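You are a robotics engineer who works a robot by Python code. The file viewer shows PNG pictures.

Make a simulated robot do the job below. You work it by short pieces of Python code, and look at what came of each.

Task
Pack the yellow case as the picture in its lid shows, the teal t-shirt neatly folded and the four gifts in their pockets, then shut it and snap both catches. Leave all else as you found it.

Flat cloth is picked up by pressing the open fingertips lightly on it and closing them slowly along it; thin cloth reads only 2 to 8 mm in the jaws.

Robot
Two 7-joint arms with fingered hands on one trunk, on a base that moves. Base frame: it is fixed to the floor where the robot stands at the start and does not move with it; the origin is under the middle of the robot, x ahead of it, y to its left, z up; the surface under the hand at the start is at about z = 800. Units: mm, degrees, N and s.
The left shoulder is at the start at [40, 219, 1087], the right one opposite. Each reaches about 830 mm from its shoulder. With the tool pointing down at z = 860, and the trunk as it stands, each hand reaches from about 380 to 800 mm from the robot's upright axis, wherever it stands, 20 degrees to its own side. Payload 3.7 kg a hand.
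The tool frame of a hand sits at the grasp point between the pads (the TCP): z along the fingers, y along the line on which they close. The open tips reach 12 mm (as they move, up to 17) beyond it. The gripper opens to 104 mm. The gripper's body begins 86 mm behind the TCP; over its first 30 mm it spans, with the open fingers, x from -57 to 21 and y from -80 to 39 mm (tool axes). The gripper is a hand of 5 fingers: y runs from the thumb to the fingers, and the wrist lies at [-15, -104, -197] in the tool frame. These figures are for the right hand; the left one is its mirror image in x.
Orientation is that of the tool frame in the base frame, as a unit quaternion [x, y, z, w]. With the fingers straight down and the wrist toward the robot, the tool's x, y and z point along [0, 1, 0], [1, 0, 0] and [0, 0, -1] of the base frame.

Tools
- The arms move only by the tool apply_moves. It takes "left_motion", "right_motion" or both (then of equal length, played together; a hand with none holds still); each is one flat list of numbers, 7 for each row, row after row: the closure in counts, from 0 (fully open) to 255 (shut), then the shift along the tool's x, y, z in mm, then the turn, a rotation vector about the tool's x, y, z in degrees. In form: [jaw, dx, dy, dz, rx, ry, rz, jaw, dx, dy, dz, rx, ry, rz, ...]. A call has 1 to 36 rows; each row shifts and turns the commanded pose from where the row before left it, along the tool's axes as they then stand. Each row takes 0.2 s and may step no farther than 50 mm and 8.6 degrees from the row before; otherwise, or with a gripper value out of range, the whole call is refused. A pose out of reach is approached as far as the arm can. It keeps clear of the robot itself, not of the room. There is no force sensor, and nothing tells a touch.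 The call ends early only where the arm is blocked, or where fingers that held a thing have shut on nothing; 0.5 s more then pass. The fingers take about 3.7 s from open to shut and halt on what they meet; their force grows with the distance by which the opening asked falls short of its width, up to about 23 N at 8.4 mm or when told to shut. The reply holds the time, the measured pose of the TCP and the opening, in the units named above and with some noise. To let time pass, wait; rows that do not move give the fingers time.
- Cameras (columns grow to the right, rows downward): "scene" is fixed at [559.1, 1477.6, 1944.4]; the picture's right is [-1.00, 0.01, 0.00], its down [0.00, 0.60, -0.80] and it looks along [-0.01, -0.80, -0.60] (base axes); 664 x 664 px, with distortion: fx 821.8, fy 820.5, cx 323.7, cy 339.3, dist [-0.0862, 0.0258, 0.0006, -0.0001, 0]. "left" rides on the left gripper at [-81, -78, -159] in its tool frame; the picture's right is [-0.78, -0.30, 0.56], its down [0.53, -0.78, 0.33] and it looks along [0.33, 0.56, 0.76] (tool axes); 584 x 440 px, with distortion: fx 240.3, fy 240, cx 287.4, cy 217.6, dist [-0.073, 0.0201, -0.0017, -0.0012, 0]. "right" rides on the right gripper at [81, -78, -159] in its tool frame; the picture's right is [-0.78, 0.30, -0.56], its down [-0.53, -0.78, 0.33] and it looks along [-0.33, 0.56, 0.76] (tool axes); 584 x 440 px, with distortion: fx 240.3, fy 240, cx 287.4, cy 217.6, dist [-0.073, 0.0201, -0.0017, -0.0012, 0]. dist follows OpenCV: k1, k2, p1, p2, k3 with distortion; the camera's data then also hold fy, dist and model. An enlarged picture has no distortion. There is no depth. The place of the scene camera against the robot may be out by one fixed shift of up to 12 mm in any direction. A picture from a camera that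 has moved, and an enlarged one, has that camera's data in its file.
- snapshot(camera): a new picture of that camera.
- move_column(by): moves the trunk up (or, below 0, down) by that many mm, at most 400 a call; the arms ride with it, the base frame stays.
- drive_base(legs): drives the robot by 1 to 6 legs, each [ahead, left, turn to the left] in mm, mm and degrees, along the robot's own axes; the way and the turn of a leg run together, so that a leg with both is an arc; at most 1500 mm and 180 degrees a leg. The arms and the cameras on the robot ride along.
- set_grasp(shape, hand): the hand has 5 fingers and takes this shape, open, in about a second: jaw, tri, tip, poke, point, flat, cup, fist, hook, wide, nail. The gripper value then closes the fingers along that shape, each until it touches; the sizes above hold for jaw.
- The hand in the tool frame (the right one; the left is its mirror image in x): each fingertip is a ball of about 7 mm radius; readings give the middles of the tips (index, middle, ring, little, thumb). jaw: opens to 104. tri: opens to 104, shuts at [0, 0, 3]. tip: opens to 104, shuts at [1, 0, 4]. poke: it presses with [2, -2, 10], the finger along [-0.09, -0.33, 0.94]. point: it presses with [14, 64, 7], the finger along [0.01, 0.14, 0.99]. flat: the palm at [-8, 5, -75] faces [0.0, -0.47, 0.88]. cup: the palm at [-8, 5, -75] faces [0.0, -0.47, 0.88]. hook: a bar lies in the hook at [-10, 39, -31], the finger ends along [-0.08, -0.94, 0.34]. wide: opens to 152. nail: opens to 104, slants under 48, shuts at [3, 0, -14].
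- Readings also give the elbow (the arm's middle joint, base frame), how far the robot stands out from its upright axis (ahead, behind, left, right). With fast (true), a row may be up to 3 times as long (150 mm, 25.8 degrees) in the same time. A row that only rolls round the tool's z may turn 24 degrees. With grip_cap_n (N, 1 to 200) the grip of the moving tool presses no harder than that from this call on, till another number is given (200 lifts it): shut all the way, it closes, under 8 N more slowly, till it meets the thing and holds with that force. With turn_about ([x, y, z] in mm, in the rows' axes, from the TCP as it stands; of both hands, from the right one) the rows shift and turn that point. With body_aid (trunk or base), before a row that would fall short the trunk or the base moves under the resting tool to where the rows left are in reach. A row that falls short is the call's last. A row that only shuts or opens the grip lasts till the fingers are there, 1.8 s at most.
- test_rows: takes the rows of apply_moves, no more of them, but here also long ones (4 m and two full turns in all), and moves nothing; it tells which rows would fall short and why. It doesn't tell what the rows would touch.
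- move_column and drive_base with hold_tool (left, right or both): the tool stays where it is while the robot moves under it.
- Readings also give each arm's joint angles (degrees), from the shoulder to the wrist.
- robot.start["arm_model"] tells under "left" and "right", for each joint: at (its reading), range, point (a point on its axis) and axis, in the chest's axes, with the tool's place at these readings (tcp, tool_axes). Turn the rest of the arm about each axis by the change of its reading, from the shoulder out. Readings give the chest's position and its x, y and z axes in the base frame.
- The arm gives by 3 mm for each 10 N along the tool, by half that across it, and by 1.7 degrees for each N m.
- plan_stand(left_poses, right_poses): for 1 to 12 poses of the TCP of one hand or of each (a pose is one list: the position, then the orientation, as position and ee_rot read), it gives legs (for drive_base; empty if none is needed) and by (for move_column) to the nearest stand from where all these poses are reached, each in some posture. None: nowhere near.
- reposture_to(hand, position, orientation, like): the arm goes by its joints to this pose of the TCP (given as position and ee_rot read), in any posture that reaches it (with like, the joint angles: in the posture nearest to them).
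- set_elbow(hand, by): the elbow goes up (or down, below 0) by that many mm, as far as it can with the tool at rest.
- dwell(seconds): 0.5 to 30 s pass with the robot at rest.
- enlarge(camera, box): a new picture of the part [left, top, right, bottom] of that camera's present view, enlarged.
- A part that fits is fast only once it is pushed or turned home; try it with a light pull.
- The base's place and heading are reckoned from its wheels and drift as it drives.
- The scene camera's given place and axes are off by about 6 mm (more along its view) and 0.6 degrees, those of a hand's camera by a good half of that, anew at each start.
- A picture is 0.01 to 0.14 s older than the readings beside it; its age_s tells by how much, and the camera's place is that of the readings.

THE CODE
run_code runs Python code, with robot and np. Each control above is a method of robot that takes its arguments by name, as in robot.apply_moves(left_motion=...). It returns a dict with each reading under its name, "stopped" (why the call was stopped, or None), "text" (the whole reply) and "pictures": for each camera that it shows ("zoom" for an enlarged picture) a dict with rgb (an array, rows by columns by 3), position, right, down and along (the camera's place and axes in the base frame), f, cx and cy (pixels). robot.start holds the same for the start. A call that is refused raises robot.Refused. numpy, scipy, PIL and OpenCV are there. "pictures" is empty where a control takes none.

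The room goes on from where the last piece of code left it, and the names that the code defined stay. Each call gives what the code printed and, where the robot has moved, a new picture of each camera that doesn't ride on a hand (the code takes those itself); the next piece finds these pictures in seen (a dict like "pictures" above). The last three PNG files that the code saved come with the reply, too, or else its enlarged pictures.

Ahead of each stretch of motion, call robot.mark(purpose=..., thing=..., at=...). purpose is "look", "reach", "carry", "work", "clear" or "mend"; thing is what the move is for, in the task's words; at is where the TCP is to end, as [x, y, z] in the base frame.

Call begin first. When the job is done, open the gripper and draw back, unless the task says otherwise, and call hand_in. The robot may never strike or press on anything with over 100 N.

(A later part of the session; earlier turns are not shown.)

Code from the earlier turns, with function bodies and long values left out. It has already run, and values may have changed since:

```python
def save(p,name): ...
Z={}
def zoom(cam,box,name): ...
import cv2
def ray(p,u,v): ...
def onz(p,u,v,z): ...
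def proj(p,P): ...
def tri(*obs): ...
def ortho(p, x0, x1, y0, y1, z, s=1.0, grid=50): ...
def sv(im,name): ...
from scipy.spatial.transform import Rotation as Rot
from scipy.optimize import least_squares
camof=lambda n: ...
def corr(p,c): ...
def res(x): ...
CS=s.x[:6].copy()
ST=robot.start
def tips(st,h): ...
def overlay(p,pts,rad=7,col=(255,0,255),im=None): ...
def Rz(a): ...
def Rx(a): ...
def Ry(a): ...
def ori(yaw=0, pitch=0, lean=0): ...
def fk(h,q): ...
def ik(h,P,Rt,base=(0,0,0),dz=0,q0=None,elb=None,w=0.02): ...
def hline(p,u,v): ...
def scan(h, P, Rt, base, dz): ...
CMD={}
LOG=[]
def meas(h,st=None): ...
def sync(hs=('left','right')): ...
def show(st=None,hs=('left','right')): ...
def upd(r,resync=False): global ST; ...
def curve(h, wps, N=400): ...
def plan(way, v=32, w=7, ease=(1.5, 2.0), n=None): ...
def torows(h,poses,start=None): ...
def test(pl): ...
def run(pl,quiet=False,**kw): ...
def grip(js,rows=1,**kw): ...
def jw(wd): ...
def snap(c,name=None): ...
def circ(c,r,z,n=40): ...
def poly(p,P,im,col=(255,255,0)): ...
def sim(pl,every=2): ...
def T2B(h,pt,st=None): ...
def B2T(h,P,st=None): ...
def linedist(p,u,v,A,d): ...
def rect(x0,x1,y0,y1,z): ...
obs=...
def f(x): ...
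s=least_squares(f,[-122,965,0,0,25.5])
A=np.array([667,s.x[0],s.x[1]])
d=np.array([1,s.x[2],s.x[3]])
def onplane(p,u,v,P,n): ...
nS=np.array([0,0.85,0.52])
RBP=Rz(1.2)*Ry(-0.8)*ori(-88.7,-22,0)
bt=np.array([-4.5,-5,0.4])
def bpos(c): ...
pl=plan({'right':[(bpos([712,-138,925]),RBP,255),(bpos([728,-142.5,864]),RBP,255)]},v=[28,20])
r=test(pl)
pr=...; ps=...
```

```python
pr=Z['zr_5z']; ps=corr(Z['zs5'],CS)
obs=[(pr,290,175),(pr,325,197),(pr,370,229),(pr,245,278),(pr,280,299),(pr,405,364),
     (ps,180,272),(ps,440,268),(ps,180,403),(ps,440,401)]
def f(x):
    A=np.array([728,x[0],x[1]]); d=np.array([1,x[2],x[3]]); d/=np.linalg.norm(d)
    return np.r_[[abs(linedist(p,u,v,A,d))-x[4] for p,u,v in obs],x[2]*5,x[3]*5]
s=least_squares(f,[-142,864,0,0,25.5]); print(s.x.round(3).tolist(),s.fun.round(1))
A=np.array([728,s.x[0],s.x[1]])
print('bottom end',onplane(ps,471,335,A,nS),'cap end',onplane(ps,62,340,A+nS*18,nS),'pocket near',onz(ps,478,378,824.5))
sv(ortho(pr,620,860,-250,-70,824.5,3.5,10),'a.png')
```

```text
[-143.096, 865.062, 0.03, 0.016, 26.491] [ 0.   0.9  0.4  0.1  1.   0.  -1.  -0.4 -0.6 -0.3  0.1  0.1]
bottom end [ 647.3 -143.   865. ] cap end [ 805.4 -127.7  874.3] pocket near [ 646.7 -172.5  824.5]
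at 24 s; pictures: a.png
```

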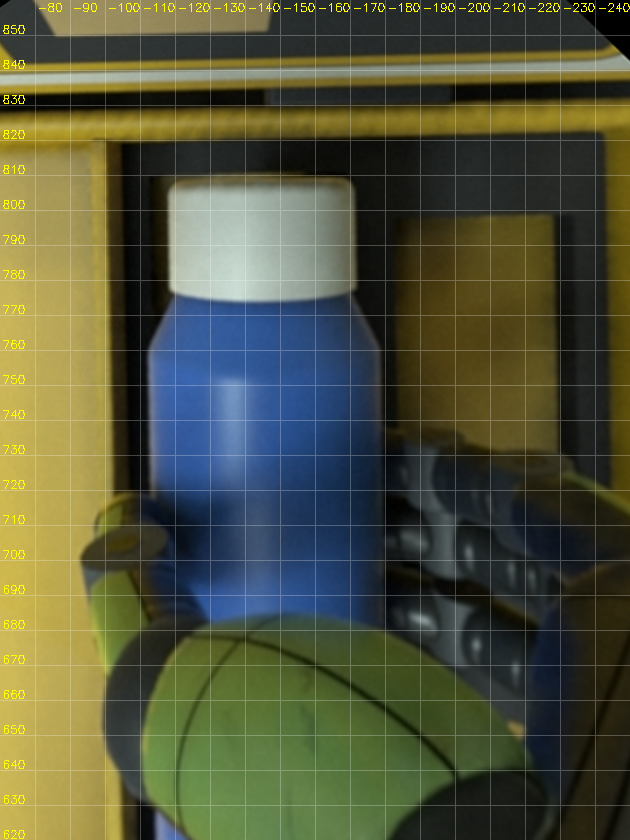

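```python
run(plan({'right':[(bpos([728.4,-142.3,848.5]),RBP,255)]},v=7,ease=(1,1.5)))
print(ST['right_fingertips'])
robot.mark(purpose='clear',thing='blue bottle',at=[700,-140,930])
p0=CMD['right'][0]
run({'right':[(p0+[0,0,0.5],RBP,112),(p0+[0,0,1.5],RBP,100),(p0+[0,0,3],RBP,95)]})
ps=zoom('scene',[195,245,305,355],'zs5'); pr=zoom('right',[130,100,400,380],'zr_5z')
```

```text
t 25.7 stopped None base [108.9, 258.8, 0.0] chest [110.0, 255.7, 1156.1]
right [ 732.8 -148.1  847.6] off cmd [-0.3 -1.2  0.5] 0.4 w 43.2 elbow [419.0, -108.9, 1076.0] q [71.0, 30.3, -54.3, 35.9, 44.7, -89.6, 88.0]
[[5.0, 28.5, 4.1], [-10.3, 28.1, 4.1], [-27.2, 28.3, -0.1], [-43.0, 23.4, -12.5], [-0.3, -33.0, 3.7]]
t 27.2 stopped None base [108.9, 258.8, 0.0] chest [109.9, 255.7, 1156.1]
right [ 732.  -147.3  850.6] off cmd [-1.1 -0.4  0.5] 0.5 w 66.4 elbow [418.0, -111.2, 1076.9] q [71.1, 30.6, -54.2, 36.7, 44.7, -90.3, 88.3]
at 27 s; pictures: scene, zs5.png, zr_5z.png
```

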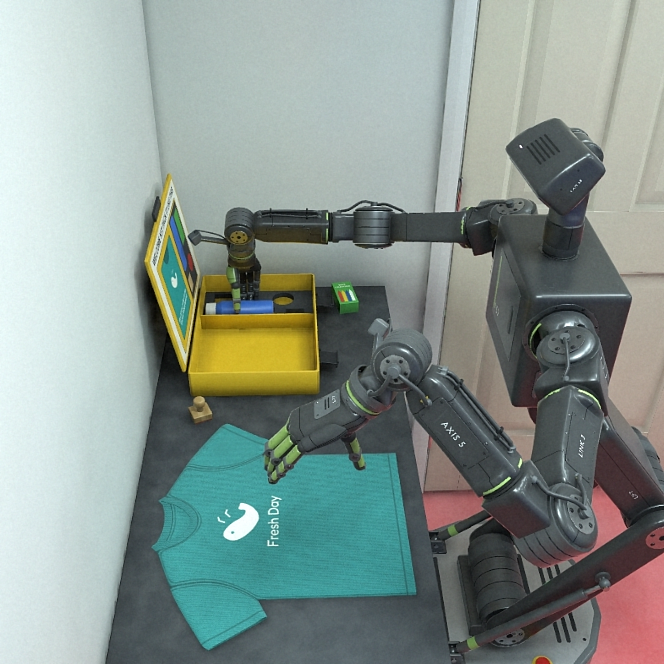

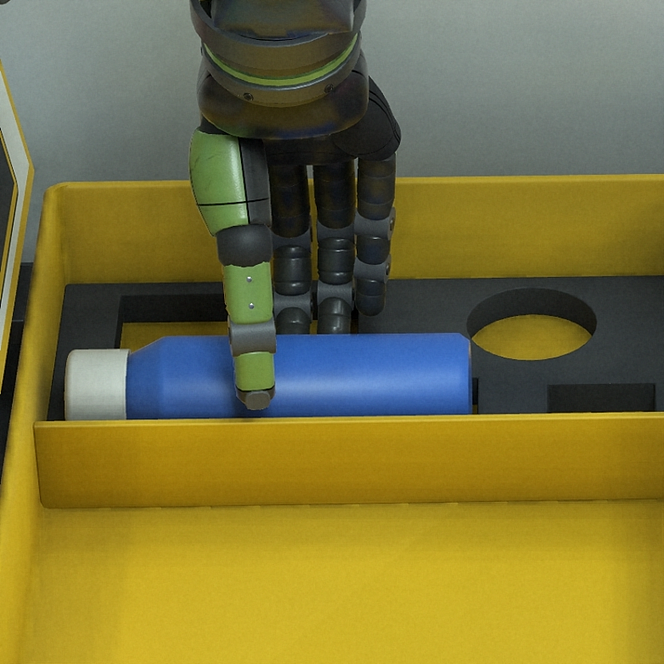

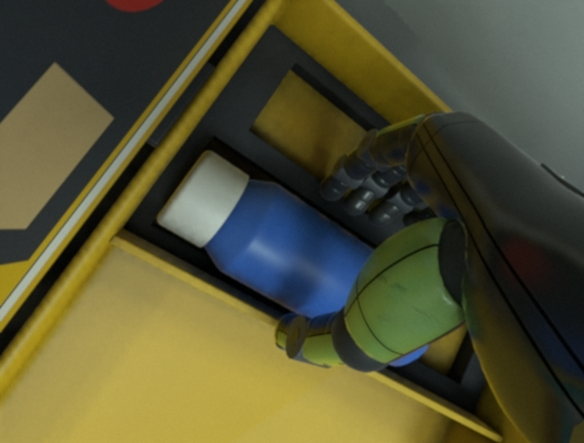

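```python
RC=ori(-80.2,0,15)
CR=np.array([486.2,-219,829.4])
pl=plan({'right':[([715,-145,915],ori(-87,-12,2),70),([570,-190,930],ori(-82,0,10),10),(CR+[0,0,40],RC,0)]})
sim(pl,2); test(pl)
def circle(h,P,Rt,q0):
    b=ST['robot x, y, heading']; dz=ST['chest position'][2]-1086.6; sg=-1 if h=='right' else 1
    sh=np.array([b[0]+40,b[1]+sg*219,1087+dz]); wr=np.array(P)+Rt.apply([15*sg,-104,-197]); mid=(sh+wr)/2
    ax=(wr-sh)/np.linalg.norm(wr-sh); dn=np.array([0,0,-1.])+ax*ax[2]; dn/=np.linalg.norm(dn); ou=np.cross(ax,dn)*sg
    q=np.array(q0)
    for a in range(135,-31,-15):
        e=mid+250*(dn*np.cos(np.radians(a))+ou*np.sin(np.radians(a)))
        q,err,pts=ik(h,P,Rt,(b[0]-3,b[1]-2,b[2]),dz,q0=q,elb=e,w=0.001); print(a,pts[3].round(0),q.round(0),round(err,1))
circle('right',CR,RC,ST['right_joint angles'])
```

```text
r 0 [ 732. -146.  863.] wr [ 714. -118. 1084.] el [ 421. -108. 1081.] q [ 72.  30. -55.  37.  44. -92.  88.] err 0.0
r 2 [ 712. -145.  916.] wr [ 702.  -83. 1131.] el [ 414. -126. 1093.] q [  74.   34.  -59.   52.   40. -104.   93.] err 0.0
r 4 [ 658. -160.  926.] wr [ 655.  -78. 1134.] el [ 380. -168. 1085.] q [  70.   44.  -59.   71.   41. -112.   96.] err 0.0
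r 6 [ 588. -184.  930.] wr [ 591.  -83. 1130.] el [ 331. -219. 1112.] q [  74.   57.  -73.   90.   50. -114.  103.] err 0.0
r 8 [ 534. -202.  917.] wr [ 544.  -95. 1113.] el [ 292. -244. 1121.] q [  75.   66.  -79.  101.   53. -113.  106.] err 0.0
r 10 [ 492. -217.  876.] wr [ 509. -108. 1071.] el [ 261. -257. 1117.] q [  69.   72.  -81.  106.   52. -109.  108.] err 0.0
r 11 [ 486. -219.  869.] wr [ 504. -110. 1064.] el [ 257. -258. 1117.] q [  69.   72.  -82.  107.   51. -108.  108.] err 0.0
12 rows: every row is in reach
right fingertips at the last pose, as now bent (base frame): [[497.0, -257.0, 864.0], [481.0, -261.0, 869.0], [466.0, -263.0, 877.0], [455.0, -267.0, 893.0], [478.0, -180.0, 867.0]]
135 [ 307. -234. 1202.] [ 112.   61. -146.  104.   66.  -84.  123.] 0.0
120 [ 301. -239. 1192.] [ 109.   63. -141.  104.   64.  -86.  121.] 0.0
105 [ 276. -253. 1140.] [  86.   70. -110.  104.   55.  -97.  115.] 0.0
90 [ 255. -253. 1084.] [  52.   70.  -69.  104.   45. -106.  107.] 0.0
75 [ 241. -238. 1028.] [  30.   63.  -38.  104.   33. -114.   97.] 0.0
60 [ 240. -238. 1028.] [  30.   63.  -38.  104.   33. -114.   97.] 0.1
45 [ 240. -238. 1028.] [  30.   63.  -38.  104.   33. -114.   97.] 0.2
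30 [ 240. -238. 1028.] [  30.   63.  -38.  104.   33. -114.   97.] 0.2
15 [ 240. -238. 1028.] [  30.   63.  -38.  104.   33. -114.   97.] 0.2
0 [ 240. -238. 1028.] [  30.   63.  -38.  104.   33. -114.   97.] 0.3
-15 [ 240. -238. 1028.] [  30.   63.  -38.  104.   33. -114.   97.] 0.3
-30 [ 240. -238. 1028.] [  30.   63.  -38.  104.   33. -114.   97.] 0.2
at 27 s; pictures: scene
```

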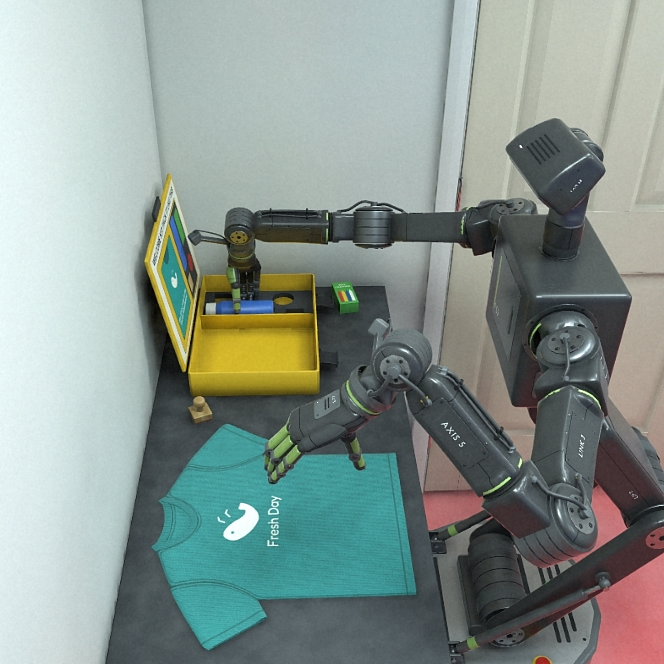

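```python
robot.mark(purpose='reach',thing='crayon box',at=[486,-219,829])
run(plan({'right':[([722,-148,905],ori(-87,-15,1),80),([660,-185,925],ori(-84,-8,6),30)]}))
upd(robot.drive_base(legs=[[0,80,0]]),True); show()
pl=plan({'right':[([545,-185,920],ori(-81,0,13),0),(CR+[0,0,38],RC,0)]})
sim(pl,2); test(pl)
```

```text
t 28.9 stopped None base [108.9, 258.8, 0.0] chest [109.8, 255.6, 1156.3]
right [ 658.7 -185.9  925.6] off cmd [-1.3 -0.9  0.6] 0.3 w 94.2 elbow [373.8, -176.1, 1085.9] q [69.9, 45.1, -56.9, 68.2, 40.3, -110.2, 90.5]
t 30.6 stopped None base [110.0, 333.1, 0.2] chest [109.5, 335.3, 1156.4]
left [ 550.4  734.2 1125.2] off cmd [0. 0. 0.] 0.0 w 103.8 elbow [245.1, 854.0, 1134.0] q [67.4, 73.1, -28.3, 107.9, 77.1, -97.0, 25.2]
right [ 660.1 -104.6  925.8] off cmd [0. 0. 0.] 0.0 w 94.0 elbow [375.1, -96.9, 1086.0] q [70.0, 45.0, -57.0, 68.1, 40.2, -110.2, 90.5]
r 0 [ 651. -112.  926.] wr [ 650.  -32. 1135.] el [ 371. -106. 1084.] q [  69.   47.  -57.   71.   40. -111.   91.] err 0.0
r 2 [ 598. -150.  924.] wr [ 605.  -57. 1128.] el [ 327. -143. 1086.] q [  65.   57.  -57.   83.   42. -113.   91.] err 0.0
r 4 [ 550. -182.  921.] wr [ 562.  -75. 1117.] el [ 285. -169. 1094.] q [  61.   66.  -58.   92.   43. -112.   90.] err 0.0
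r 6 [ 506. -208.  893.] wr [ 523.  -99. 1088.] el [ 243. -187. 1103.] q [  54.   74.  -59.   97.   45. -106.   92.] err 0.0
r 8 [ 486. -219.  867.] wr [ 504. -110. 1062.] el [ 226. -192. 1107.] q [  50.   77.  -61.   99.   46. -102.   95.] err 0.0
9 rows: every row is in reach
right fingertips at the last pose, as now bent (base frame): [[500.0, -270.0, 861.0], [484.0, -274.0, 865.0], [469.0, -276.0, 874.0], [458.0, -276.0, 893.0], [477.0, -166.0, 864.0]]
at 31 s; pictures: scene
```

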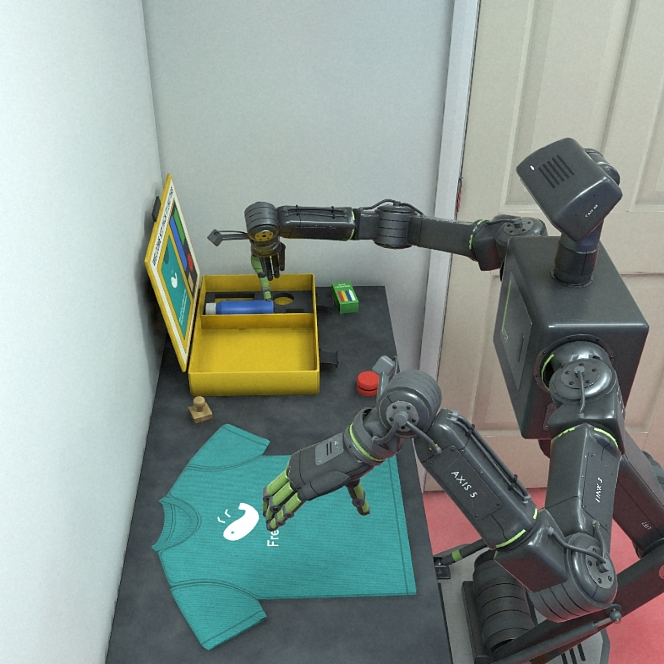

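```python
Z['zr_6']=snap('right')
run(pl)
pr=zoom('right',[170,130,400,400],'zr_7z'); ps=zoom('scene',[300,240,390,330],'zs7')
sv(overlay(corr(ps,CS),tips(ST,'right')),'zs7.png')
print(tips(ST,'right'))
sv(ortho(pr,420,560,-300,-140,834,4,10),'a.png')
```

```text
t 33.4 stopped None base [110.0, 332.9, 0.2] chest [108.4, 333.4, 1156.6]
right [ 486.9 -219.6  866.3] off cmd [ 0.7 -0.6 -1.1] 0.3 w 98.9 elbow [224.2, -189.1, 1103.0] q [47.3, 76.2, -56.8, 97.7, 44.9, -101.9, 93.5]
[[ 502.  -276.1  862. ]
 [ 484.  -278.6  865.2]
 [ 471.1 -282.9  873.7]
 [ 460.1 -282.2  895.3]
 [ 476.5 -160.6  864.7]]
at 33 s; pictures: scene, zr_7z.png, zs7.png, a.png
```

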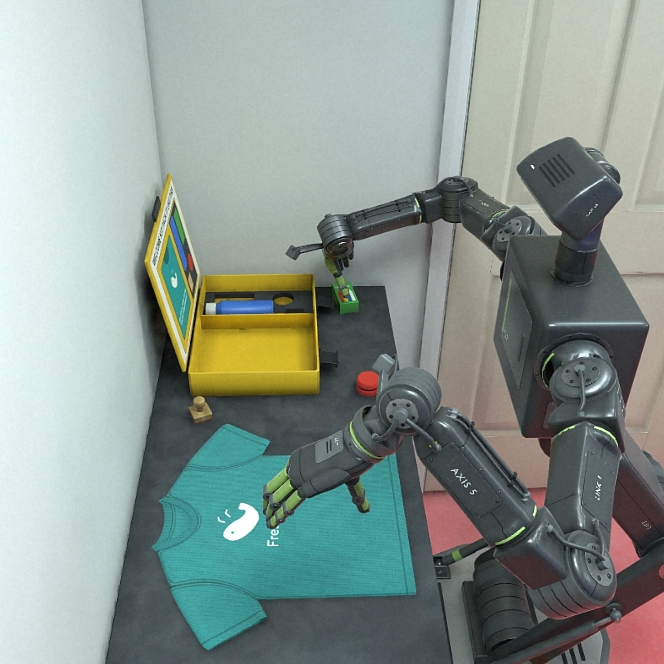

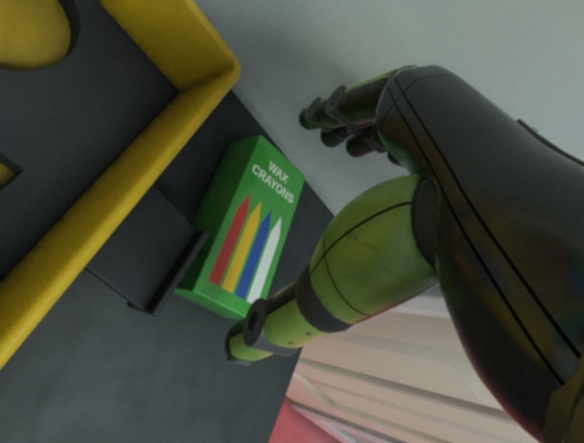

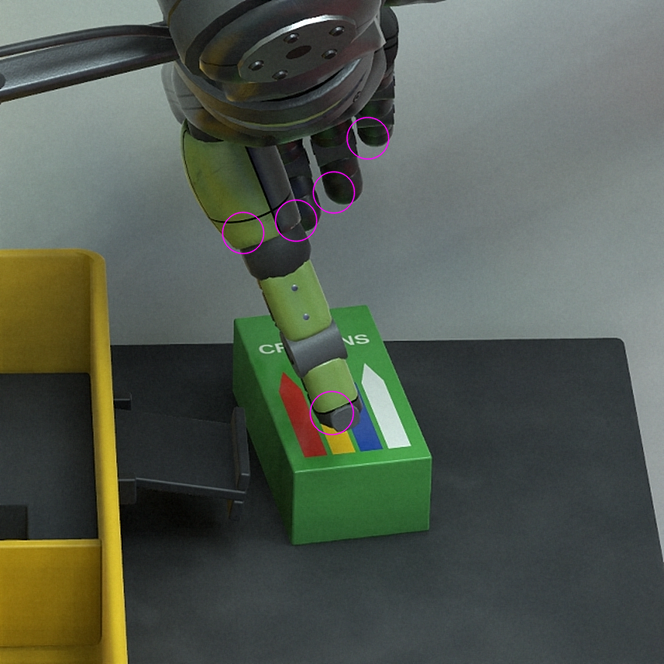

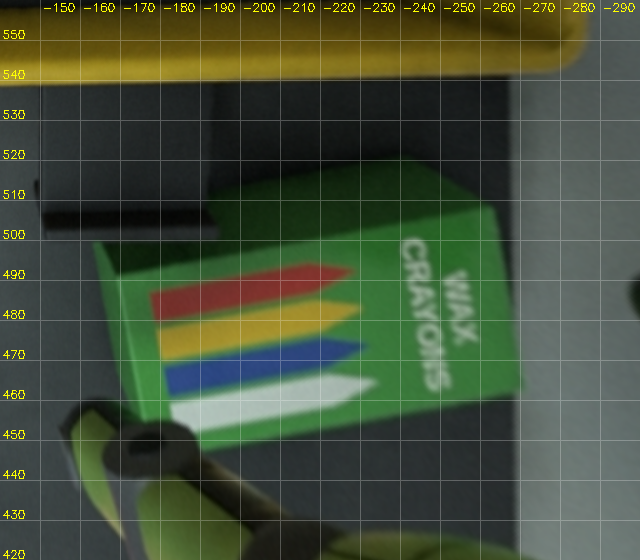

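```python
run(plan({'right':[([488.2,-218.2,830.2],RC,0)]},v=12))
grip({'right':255},grip_cap_n=6)
print(ST['right_fingertips']); print(tips(ST,'right'))
pr=zoom('right',[170,130,400,400],'zr_8z'); ps=zoom('scene',[300,240,390,330],'zs8')
```

```text
t 34.8 stopped None base [110.0, 332.9, 0.2] chest [108.5, 333.4, 1156.8]
right [ 488.7 -219.2  828.8] off cmd [ 0.5 -1.  -1.4] 0.3 w 98.9 elbow [231.0, -184.9, 1092.9] q [46.5, 74.2, -61.4, 94.7, 43.6, -97.3, 96.3]
t 35.9 stopped None base [110.0, 332.9, 0.2] chest [108.5, 333.5, 1156.8]
right [ 488.7 -218.9  829. ] off cmd [ 0.5 -0.7 -1.2] 0.3 w 89.9 elbow [231.0, -184.9, 1092.9] q [46.5, 74.2, -61.4, 94.7, 43.6, -97.4, 96.3]
[[6.4, 55.1, 3.6], [-11.2, 55.2, 4.3], [-27.5, 51.9, -0.1], [-41.4, 46.1, -14.1], [0.3, -52.1, 3.6]]
[[ 503.  -272.4  823.8]
 [ 486.  -275.3  827.7]
 [ 471.1 -274.5  836.1]
 [ 460.4 -270.4  853.3]
 [ 479.5 -167.6  825.5]]
at 36 s; pictures: scene, zr_8z.png, zs8.png
```

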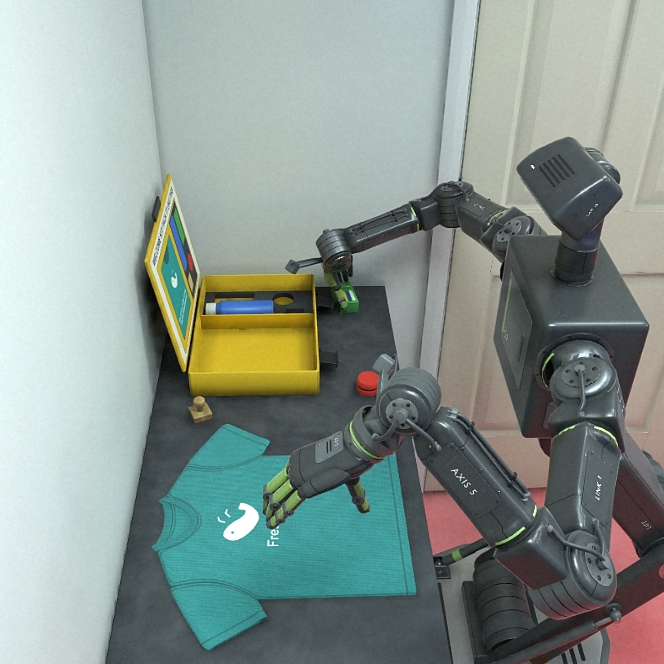

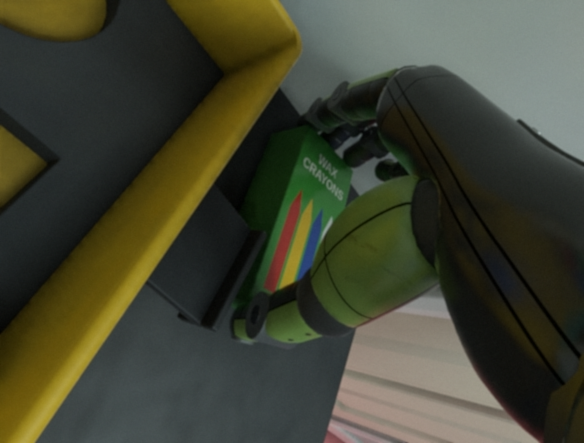

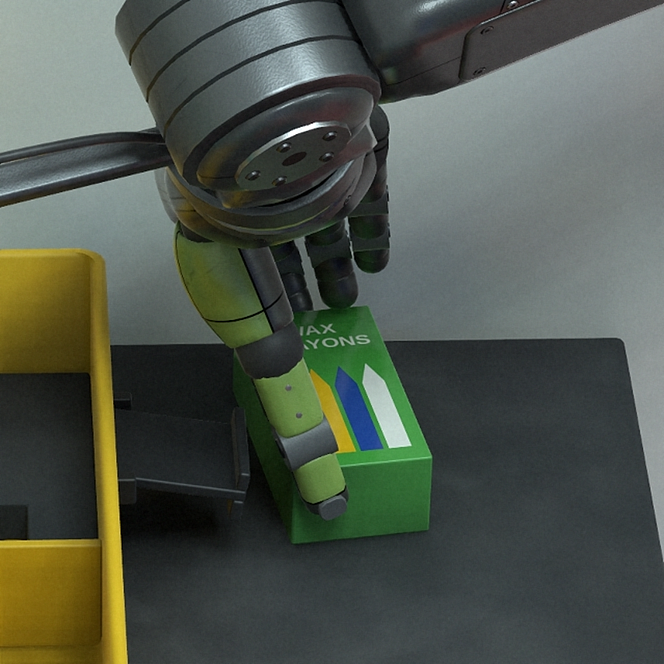

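```python
robot.mark(purpose='carry',thing='crayon box',at=[747,-198,838])
boxc=B2T('right',[477.0,-220.5,820]); print(boxc)
RCP=ori(1.3,0,15)
def cpos(c): return np.array(c,float)-RCP.apply(boxc)
p0=CMD['right'][0]
pl=plan({'right':[(p0+[0,1,45],RC,255),([520,-205,925],ori(-62,0,15),255),([690,-195,925],ori(-5,0,15),255),(cpos([746,-209,868]),RCP,255)]},v=[22,30,32,22])
sim(pl,3); r=test(pl)
if r['text'].startswith('every'):
    run(pl)
    pr=zoom('right',[170,130,400,400],'zr_9z'); ps=zoom('scene',[195,235,305,345],'zs9')
    print(ST['right_fingertips']); print(tips(ST,'right'))
```

```text
[-9.1 -0.3 11.7]
r 0 [ 488. -218.  838.] wr [ 506. -109. 1032.] el [ 231. -189. 1096.] q [ 47.  75. -61.  96.  44. -99.  96.] err 0.0
r 3 [ 499. -212.  906.] wr [ 500. -101. 1100.] el [ 222. -195. 1117.] q [  53.   78.  -58.  103.   45. -102.   86.] err 0.0
r 6 [ 548. -202.  925.] wr [ 510.  -98. 1119.] el [ 232. -192. 1116.] q [ 56.  77. -57. 101.  43. -92.  67.] err 0.0
r 9 [ 613. -197.  925.] wr [ 541. -113. 1119.] el [ 256. -183. 1106.] q [ 59.  72. -57.  92.  44. -78.  46.] err 0.0
r 12 [ 679. -195.  925.] wr [ 581. -142. 1119.] el [ 290. -168. 1098.] q [ 62.  65. -57.  77.  52. -64.  18.] err 0.0
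r 15 [ 730. -196.  896.] wr [ 626. -159. 1090.] el [ 334. -137. 1084.] q [ 65.  55. -57.  59.  57. -56.  -1.] err 0.0
r 17 [ 746. -197.  877.] wr [ 641. -163. 1071.] el [ 350. -122. 1077.] q [ 65.  51. -57.  51.  59. -52.  -7.] err 0.0
18 rows: every row is in reach
right fingertips at the last pose, as now bent (base frame): [[801.0, -192.0, 871.0], [802.0, -209.0, 876.0], [799.0, -224.0, 884.0], [793.0, -234.0, 901.0], [694.0, -200.0, 874.0]]
t 39.9 stopped None base [110.0, 332.9, 0.2] chest [109.8, 333.4, 1156.8]
right [ 746.3 -198.   876.5] off cmd [ 0.2 -0.8 -0.5] 0.3 w 91.3 elbow [348.3, -119.0, 1077.0] q [65.0, 50.5, -55.9, 50.0, 58.5, -51.9, -7.5]
[[6.4, 55.1, 3.6], [-11.1, 53.1, 3.8], [-27.2, 48.7, 0.0], [-42.3, 46.5, -13.9], [-1.1, -52.2, 3.1]]
[[ 801.3 -191.8  871.4]
 [ 799.6 -208.8  875.8]
 [ 795.4 -223.4  883.6]
 [ 793.4 -234.4  901. ]
 [ 694.1 -200.8  873.8]]
at 40 s; pictures: scene, zr_9z.png, zs9.png
```

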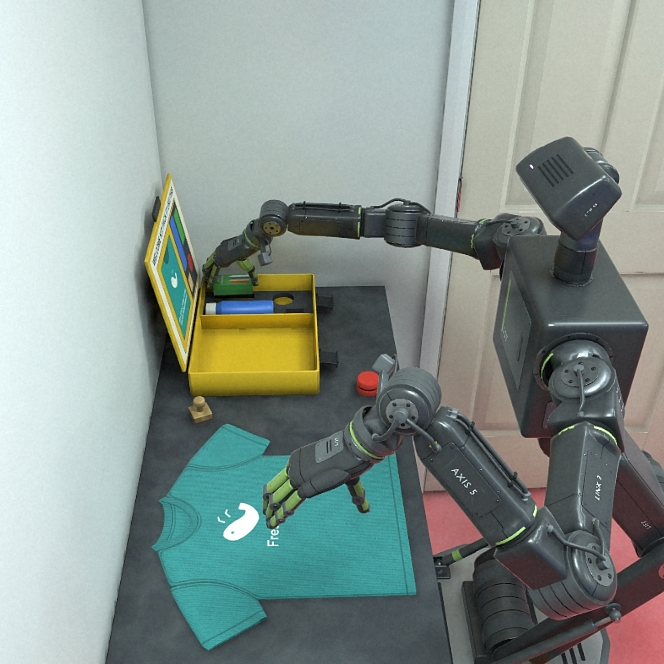

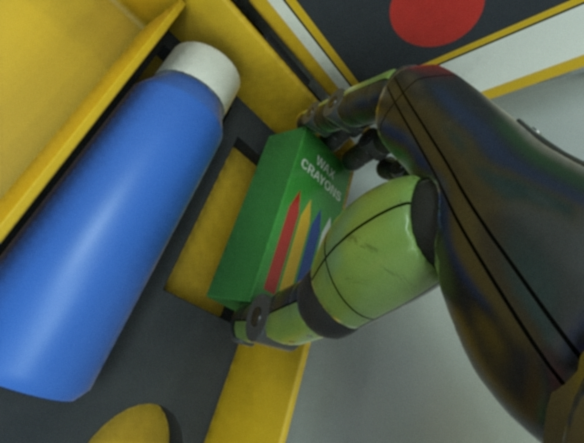

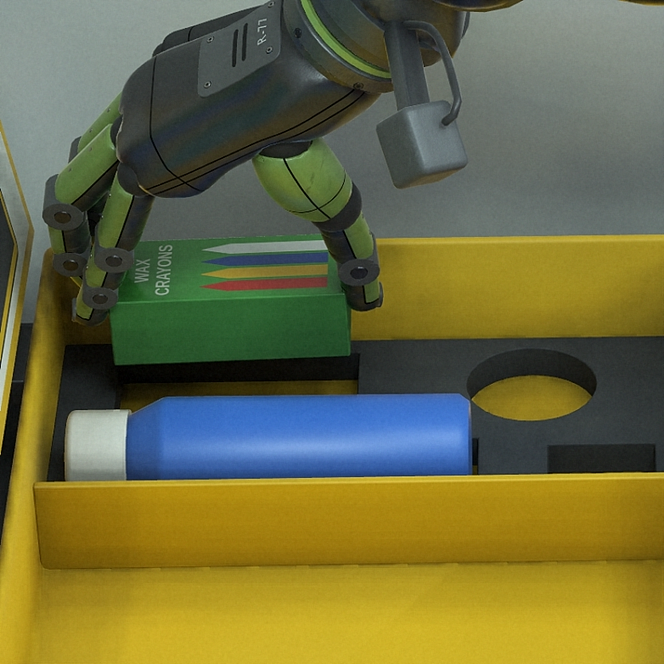

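```python
pr=Z['zr_9z']; ps=corr(Z['zs9'],CS)
sv(cv2.resize(np.array(pr['rgb'])[100:360,140:400],None,fx=3.5,fy=3.5,interpolation=cv2.INTER_CUBIC),'a.png')
for nm,a,b in [('BLN',(208,296),(350,355)),('BLF',(270,136),(114,366)),('TLF',(304,128),(111,303)),('TLN',(251,303),(349,296))]:
    print(nm,tri((pr,*a),(ps,*b)))
print('pocket by hand cam',onz(pr,165,291,824.5),onz(pr,233,148,824.5),'scene NR',onz(ps,359,354,824.5))
print('thumb',tri((pr,243,325),(ps,363,298)))
print('mid DIP outer',onplane(ps,52,265,[0,-209,0],np.array([0,1,0])),'PIP',onplane(ps,42,212,[0,-205,0],np.array([0,1,0])),'far wall',onz(ps,63,360,824.5))
```

```text
BLN (array([ 696.7, -187.6,  855. ]), [0.8, 0.8])
BLF (array([ 791.6, -184.9,  851.9]), [0.7, 0.7])
TLF (array([ 790.2, -184.8,  880.9]), [1.6, 1.6])
TLN (array([ 696.6, -190.5,  881.3]), [0.2, 0.2])
pocket by hand cam [ 694.2 -183.4  824.5] [ 784.7 -180.7  824.5] scene NR [ 697.7 -235.3  824.5]
thumb (array([ 690. , -194.2,  877.6]), [1.6, 1.6])
mid DIP outer [ 816.4 -209.   885.3] PIP [ 817.7 -205.   912.6] far wall [ 819.3 -232.4  824.5]
at 40 s; pictures: a.png
```

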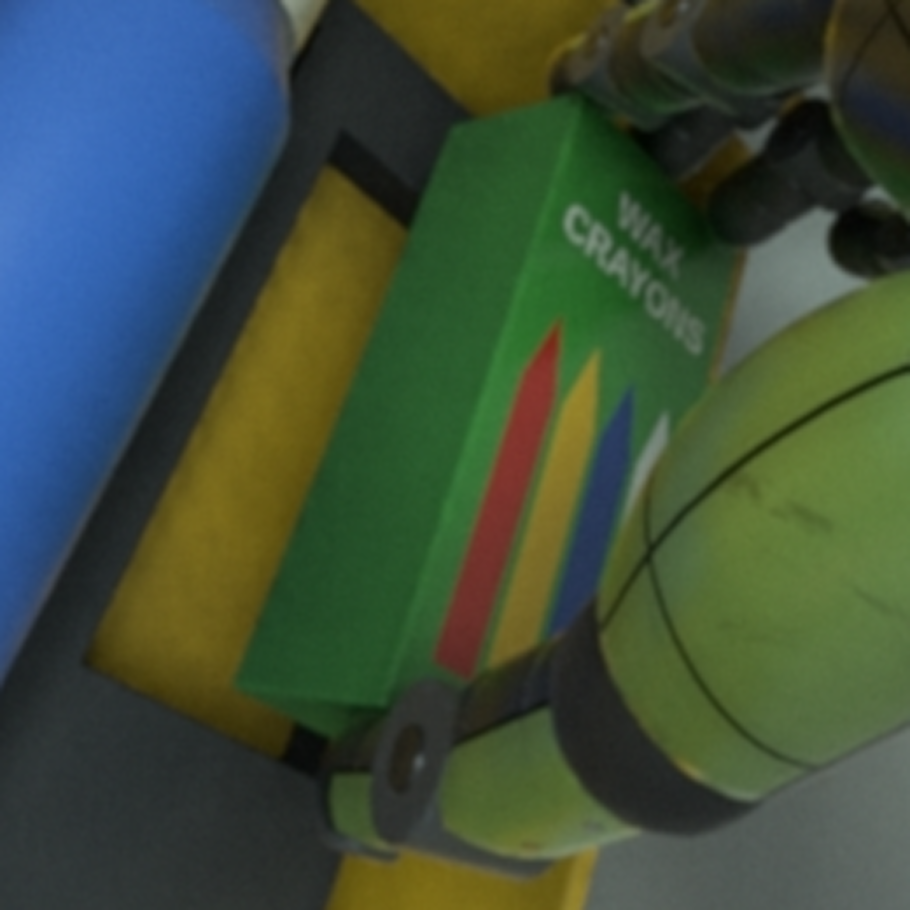

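```python
g=lambda u,v:(140+(u+0.5)/3.5-0.5,100+(v+0.5)/3.5-0.5)
for z in (852,854,856): print(z,'box',onz(pr,*g(238,688),z),onz(pr,*g(452,127),z),'top',onz(pr,*g(388,703),z+28.5),onz(pr,*g(572,97),z+28.5))
for z in (823,824.5,826): print(z,'pocket',onz(pr,*g(84,662),z),onz(pr,*g(342,127),z))
p8=Z['zr_8z']
print('at pick',B2T('right',onz(p8,304,124,834),LOG[-2]),'now',B2T('right',onz(pr,*g(572,97),881.5)))
```

```text
852 box [ 696.4 -189.4  852. ] [ 790.1 -183.4  852. ] top [ 697.4 -190.4  880.5] [ 788.5 -182.6  880.5]
854 box [ 696. -188.  854.] [ 788.5 -182.1  854. ] top [ 696.9 -188.7  882.5] [ 786.6 -181.   882.5]
856 box [ 695.6 -186.5  856. ] [ 786.9 -180.7  856. ] top [ 696.4 -186.9  884.5] [ 784.6 -179.4  884.5]
823 pocket [ 695.1 -183.   823. ] [ 794.8 -180.3  823. ]
824.5 pocket [ 694.8 -182.2  824.5] [ 793.8 -179.5  824.5]
826 pocket [ 694.6 -181.3  826. ] [ 792.7 -178.7  826. ]
at pick [13.  43.9 -8.7] now [13.7 41.5 -8.8]
at 40 s; pictures: none, as the robot has not moved
```

```python
pz=robot.enlarge(camera='scene',box=[205,262,265,322])['pictures']['zoom']; Z['zs9b']=pz; save(pz,'a.png')
def fitbox(ps_obs):
    pass
dims=np.array([94.5,46.5,28.5])/2
O=[(pr,g(238,688),(-1,1,-1)),(pr,g(452,127),(1,1,-1)),(pr,g(388,703),(-1,1,1)),(pr,g(572,97),(1,1,1)),(pr,g(745,252),(1,-1,1)),
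   (ps,(350,355),(-1,1,-1)),(ps,(114,366),(1,1,-1)),(ps,(111,303),(1,1,1)),(ps,(349,296),(-1,1,1))]
Pk=[(pr,g(84,662),(-1,1)),(pr,g(342,127),(1,1)),(ps,(359,354),(-1,-1))]
def f(x):
    Rm=Rot.from_rotvec(np.radians(x[3:6])); r=[]
    for p,uv,sg in O:
        P=x[:3]+Rm.apply(dims*np.array(sg))+(x[6:9] if p is pr else 0); r+=list((proj(p,P)[0]-uv))
    for p,uv,sg in Pk:
        P=np.r_[x[9:11],824.5]+Rz(1.4).apply([49.2*sg[0],25.2*sg[1],0])+(x[6:9] if p is pr else 0); r+=list((proj(p,P)[0]-uv))
    r+=list(x[6:9]/3)+list(x[3:6]/3)+[(x[2]-867.5)/2,(x[9]-746)/1,(x[10]+210)/1]
    return np.array(r)
s=least_squares(f,np.r_[744,-210,867,0,0,2,0,0,0,746,-210]); print(s.x.round(2).tolist(),s.fun.round(1))
```

```text
[746.08, -213.51, 865.81, -0.12, -0.06, 3.45, -0.75, 2.67, -0.48, 745.96, -209.06] [ 0.8 -0.1  1.   0.5 -2.1  1.4  2.4 -0.7 -2.1 -1.   1.   0.2  1.  -1.5 -1.4  1.6 -1.3 -0.5  0.4 -1.   0.   0.6  0.7 -0.3 -0.3  0.9 -0.2 -0.  -0.   1.1 -0.8 -0.   0.9]
at 40 s; pictures: a.png
```

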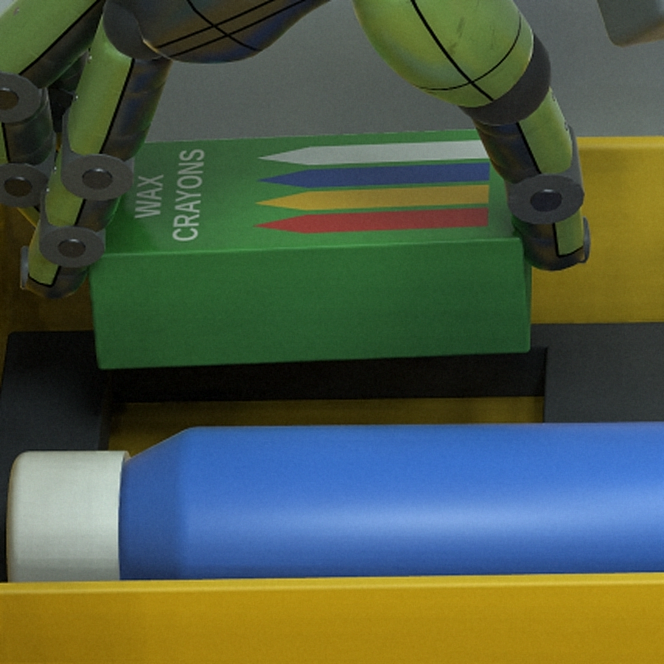

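```python
def about(h,c,dR,dp):
    p,Rm=CMD[h]; c=np.array(c,float)
    return c+dR.apply(p-c)+np.array(dp,float), dR*Rm
P,Rm=about('right',[746,-212.5,866.5],Rz(-2.0)*Ry(-0.7),[0,3.5,-25])
run(plan({'right':[(P,Rm,255)]},v=10))
pr=zoom('right',[190,170,330,340],'zr_10z'); ps=zoom('scene',[200,270,270,330],'zs10')
```

```text
t 41.2 stopped None base [110.0, 332.9, 0.2] chest [109.8, 333.4, 1156.8]
right [ 746.8 -195.2  851.7] off cmd [ 0.3 -1.5 -0.3] 0.2 w 91.3 elbow [349.0, -114.2, 1066.0] q [62.6, 49.3, -56.1, 49.0, 56.3, -49.1, -4.4]
at 41 s; pictures: scene, zr_10z.png, zs10.png
```

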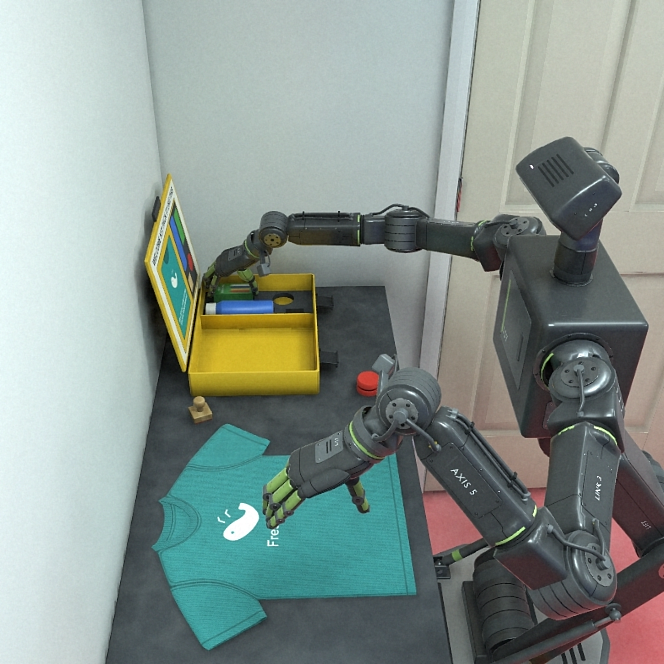

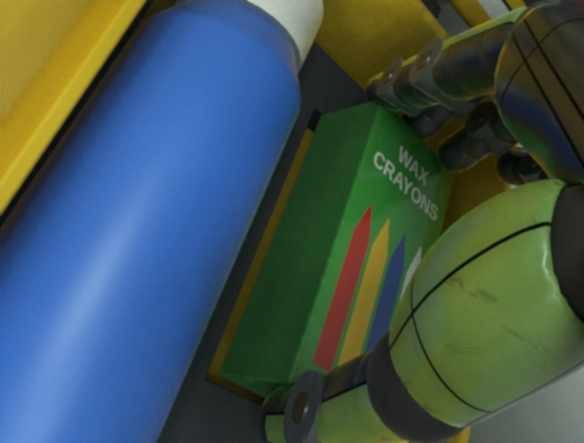

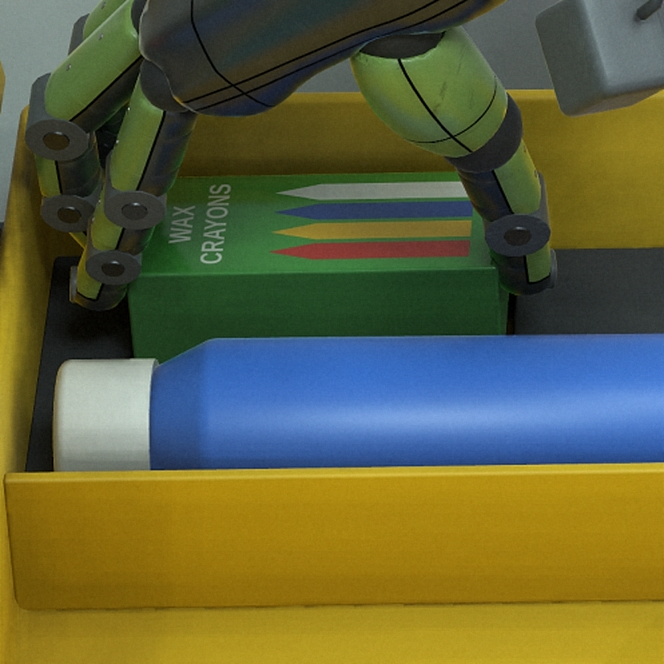

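```python
print(onz(pr,220,374,827.5),onz(pr,206,379,824.5),onz(pr,322,115,828.5),onz(pr,316,108,824.5))
gapN=onz(pr,206,379,824.5)[1]-onz(pr,220,374,827.5)[1]; print(gapN)
dy=float(np.clip(gapN-2,-1.5,1.5))
run(plan({'right':[(CMD['right'][0]+[0,dy,-1.5],CMD['right'][1],255),(CMD['right'][0]+[0,dy,-13],CMD['right'][1],255)]},v=5,ease=(0.5,1.5)))
print(tips(ST,'right'))
pr=zoom('right',[190,170,330,340],'zr_10z'); ps=zoom('scene',[200,270,270,330],'zs10')
```

```text
[ 696.8 -184.2  827.5] [ 694.5 -182.4  824.5] [ 790.4 -181.6  828.5] [ 794.  -180.7  824.5]
1.7432214377274136
t 42.5 stopped None base [110.0, 332.9, 0.2] chest [109.8, 333.4, 1156.8]
right [ 747.  -194.9  838.3] off cmd [ 0.5 -0.9 -0.7] 0.2 w 91.3 elbow [351.0, -110.0, 1061.0] q [61.6, 48.3, -56.0, 47.4, 56.3, -47.4, -4.8]
[[ 802.2 -190.2  833.6]
 [ 800.  -207.2  838. ]
 [ 795.4 -221.7  845.8]
 [ 794.4 -232.2  863.5]
 [ 694.8 -196.2  835.1]]
at 42 s; pictures: scene, zr_10z.png, zs10.png
```

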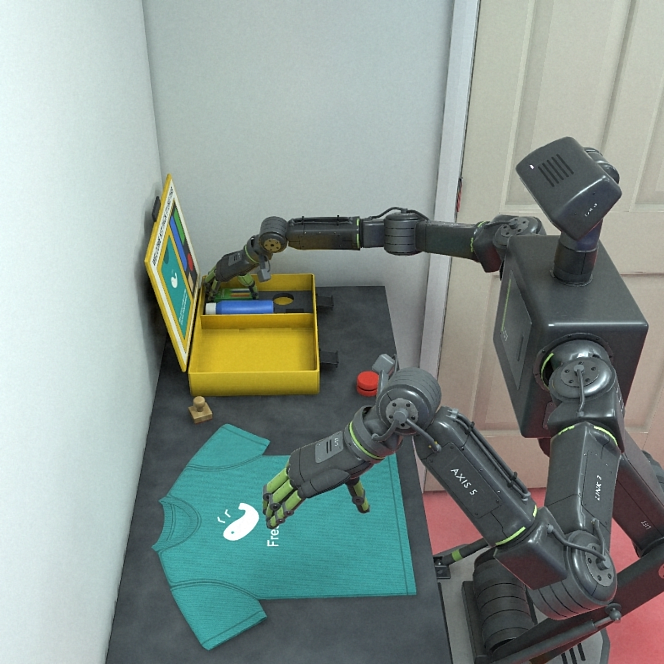

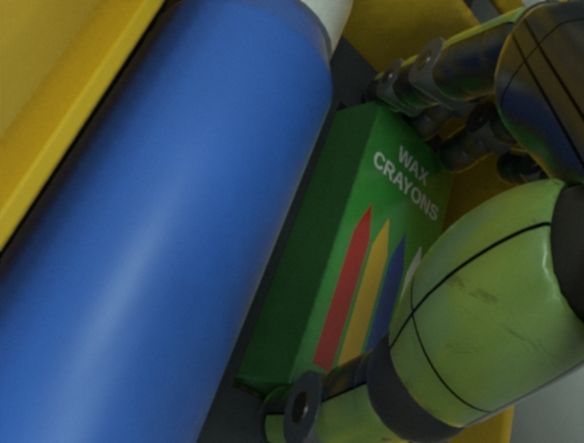

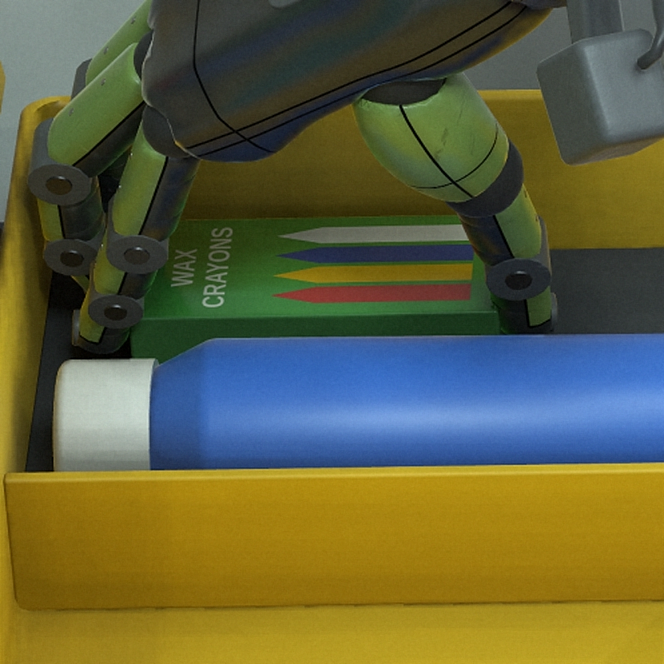

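```python
robot.mark(purpose='clear',thing='crayon box',at=[735,-190,905])
p0,R0_=CMD['right']
run({'right':[(p0+[-0.7,0,0],R0_,20),(p0+[-1.5,0,0.5],R0_,17)]},quiet=True)
print(ST['right_fingertips'],ST['right_width'])
run(plan({'right':[(p0+[-2.5,0,18],R0_,17),(p0+[-15,8,65],Rz(3)*R0_,17)]},v=[10,25]))
pr=zoom('right',[130,130,360,400],'zr_11z'); ps=zoom('scene',[195,255,325,345],'zs11')
RY=ori(50,0,12); YO=np.array([436,113.5,831.5])
pl=plan({'right':[([590,-60,935],ori(25,0,13),50),([455,90,895],ori(47,0,12),70),(YO+RY.apply([2.5,0,0])+[0,0,32],RY,75)]})
sim(pl,3); test(pl)
```

```text
[[6.1, 55.8, 4.4], [-11.6, 54.7, 3.8], [-26.6, 51.9, 0.0], [-42.1, 50.5, -15.7], [-0.3, -55.1, 2.9]] 96.6
t 45.5 stopped None base [110.0, 332.9, 0.2] chest [109.3, 333.6, 1156.0]
right [ 732.1 -187.1  903.3] off cmd [ 0.6 -1.1 -0.7] 0.3 w 95.4 elbow [328.1, -137.0, 1086.1] q [65.3, 55.8, -57.2, 60.4, 58.9, -54.9, -2.8]
r 0 [ 723. -180.  907.] wr [ 615. -150. 1101.] el [ 322. -147. 1087.] q [ 64.  58. -57.  65.  59. -56.  -1.] err 0.0
r 3 [ 654. -120.  929.] wr [ 543. -114. 1123.] el [ 259. -183. 1105.] q [ 59.  71. -57.  92.  65. -58.   2.] err 0.0
r 6 [587. -57. 935.] wr [ 480.  -75. 1131.] el [ 214. -198. 1127.] q [ 56.  81. -57. 111.  70. -55.   4.] err 0.0
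r 9 [522.  12. 925.] wr [ 421.  -25. 1121.] el [ 188. -203. 1141.] q [ 53.  86. -59. 128.  67. -51.   9.] err 0.0
r 12 [464.  80. 900.] wr [ 371.   24. 1096.] el [ 189. -203. 1135.] q [ 48.  86. -63. 141.  56. -49.  15.] err 0.0
r 14 [437. 111. 869.] wr [ 354.   46. 1065.] el [ 201. -199. 1116.] q [ 44.  82. -67. 143.  46. -48.  18.] err 3.6
r 15 [434. 115. 863.] wr [ 352.   49. 1058.] el [ 203. -198. 1112.] q [ 43.  81. -68. 143.  44. -48.  18.] err 4.1
16 rows: every row is in reach
right fingertips at the last pose, as now bent (base frame): [[466.0, 159.0, 857.0], [480.0, 150.0, 860.0], [492.0, 140.0, 868.0], [499.0, 132.0, 889.0], [399.0, 70.0, 860.0]]
at 45 s; pictures: scene, zr_11z.png, zs11.png
```

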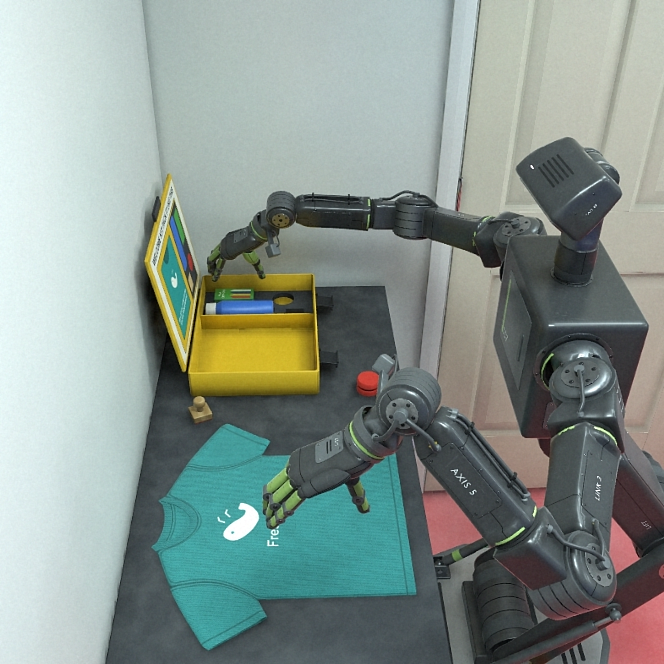

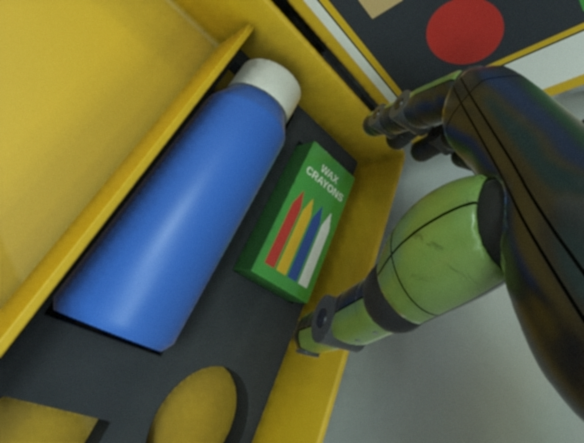

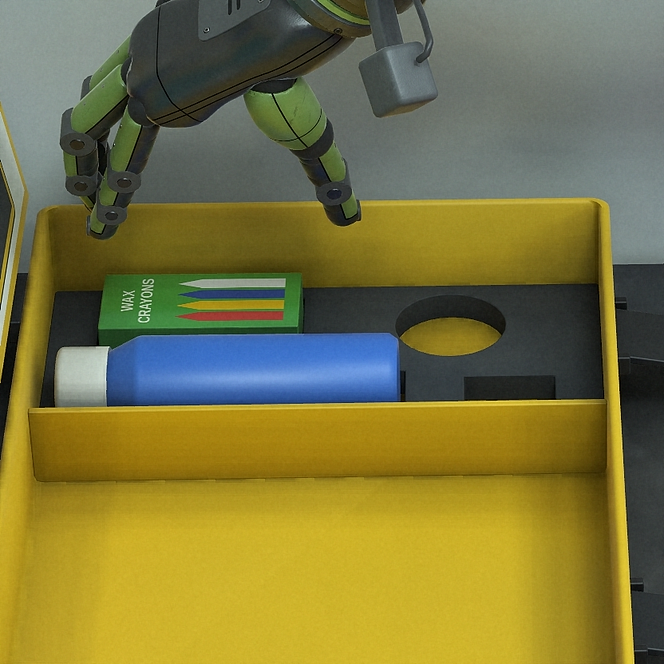

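```python
robot.mark(purpose='reach',thing='red yo-yo',at=[434,114,831])
RY=ori(68,0,12)
pl=plan({'right':[([600,-60,930],ori(32,0,13),50),([465,85,895],ori(62,0,12),70),(YO+RY.apply([2.5,0,0])+[0,0,34],RY,75)]})
r=test(pl)
if r['text'].startswith('every'):
    run(pl)
    pr=zoom('right',[190,150,380,380],'zr_12z'); ps=zoom('scene',[325,335,415,415],'zs12')
    sv(overlay(corr(ps,CS),tips(ST,'right')),'zs12.png')
    print(tips(ST,'right'))
    sv(ortho(pr,385,495,60,170,834,5,10),'a.png')
```

```text
16 rows: every row is in reach
right fingertips at the last pose, as now bent (base frame): [[450.0, 166.0, 859.0], [466.0, 162.0, 863.0], [481.0, 156.0, 870.0], [490.0, 151.0, 891.0], [414.0, 61.0, 862.0]]
t 49.7 stopped None base [110.0, 332.9, 0.2] chest [108.0, 333.8, 1156.2]
right [434.6 113.8 864.2] off cmd [ 0.9 -0.6 -0.8] 0.3 w 76.3 elbow [190.9, -198.1, 1122.0] q [39.6, 83.5, -61.8, 137.9, 67.5, -40.5, -15.5]
[[446.6 156.2 859.7]
 [461.9 150.9 862.2]
 [476.4 145.4 870.9]
 [488.5 142.8 886.6]
 [418.3  71.5 861.7]]
at 50 s; pictures: scene, zr_12z.png, zs12.png, a.png
```

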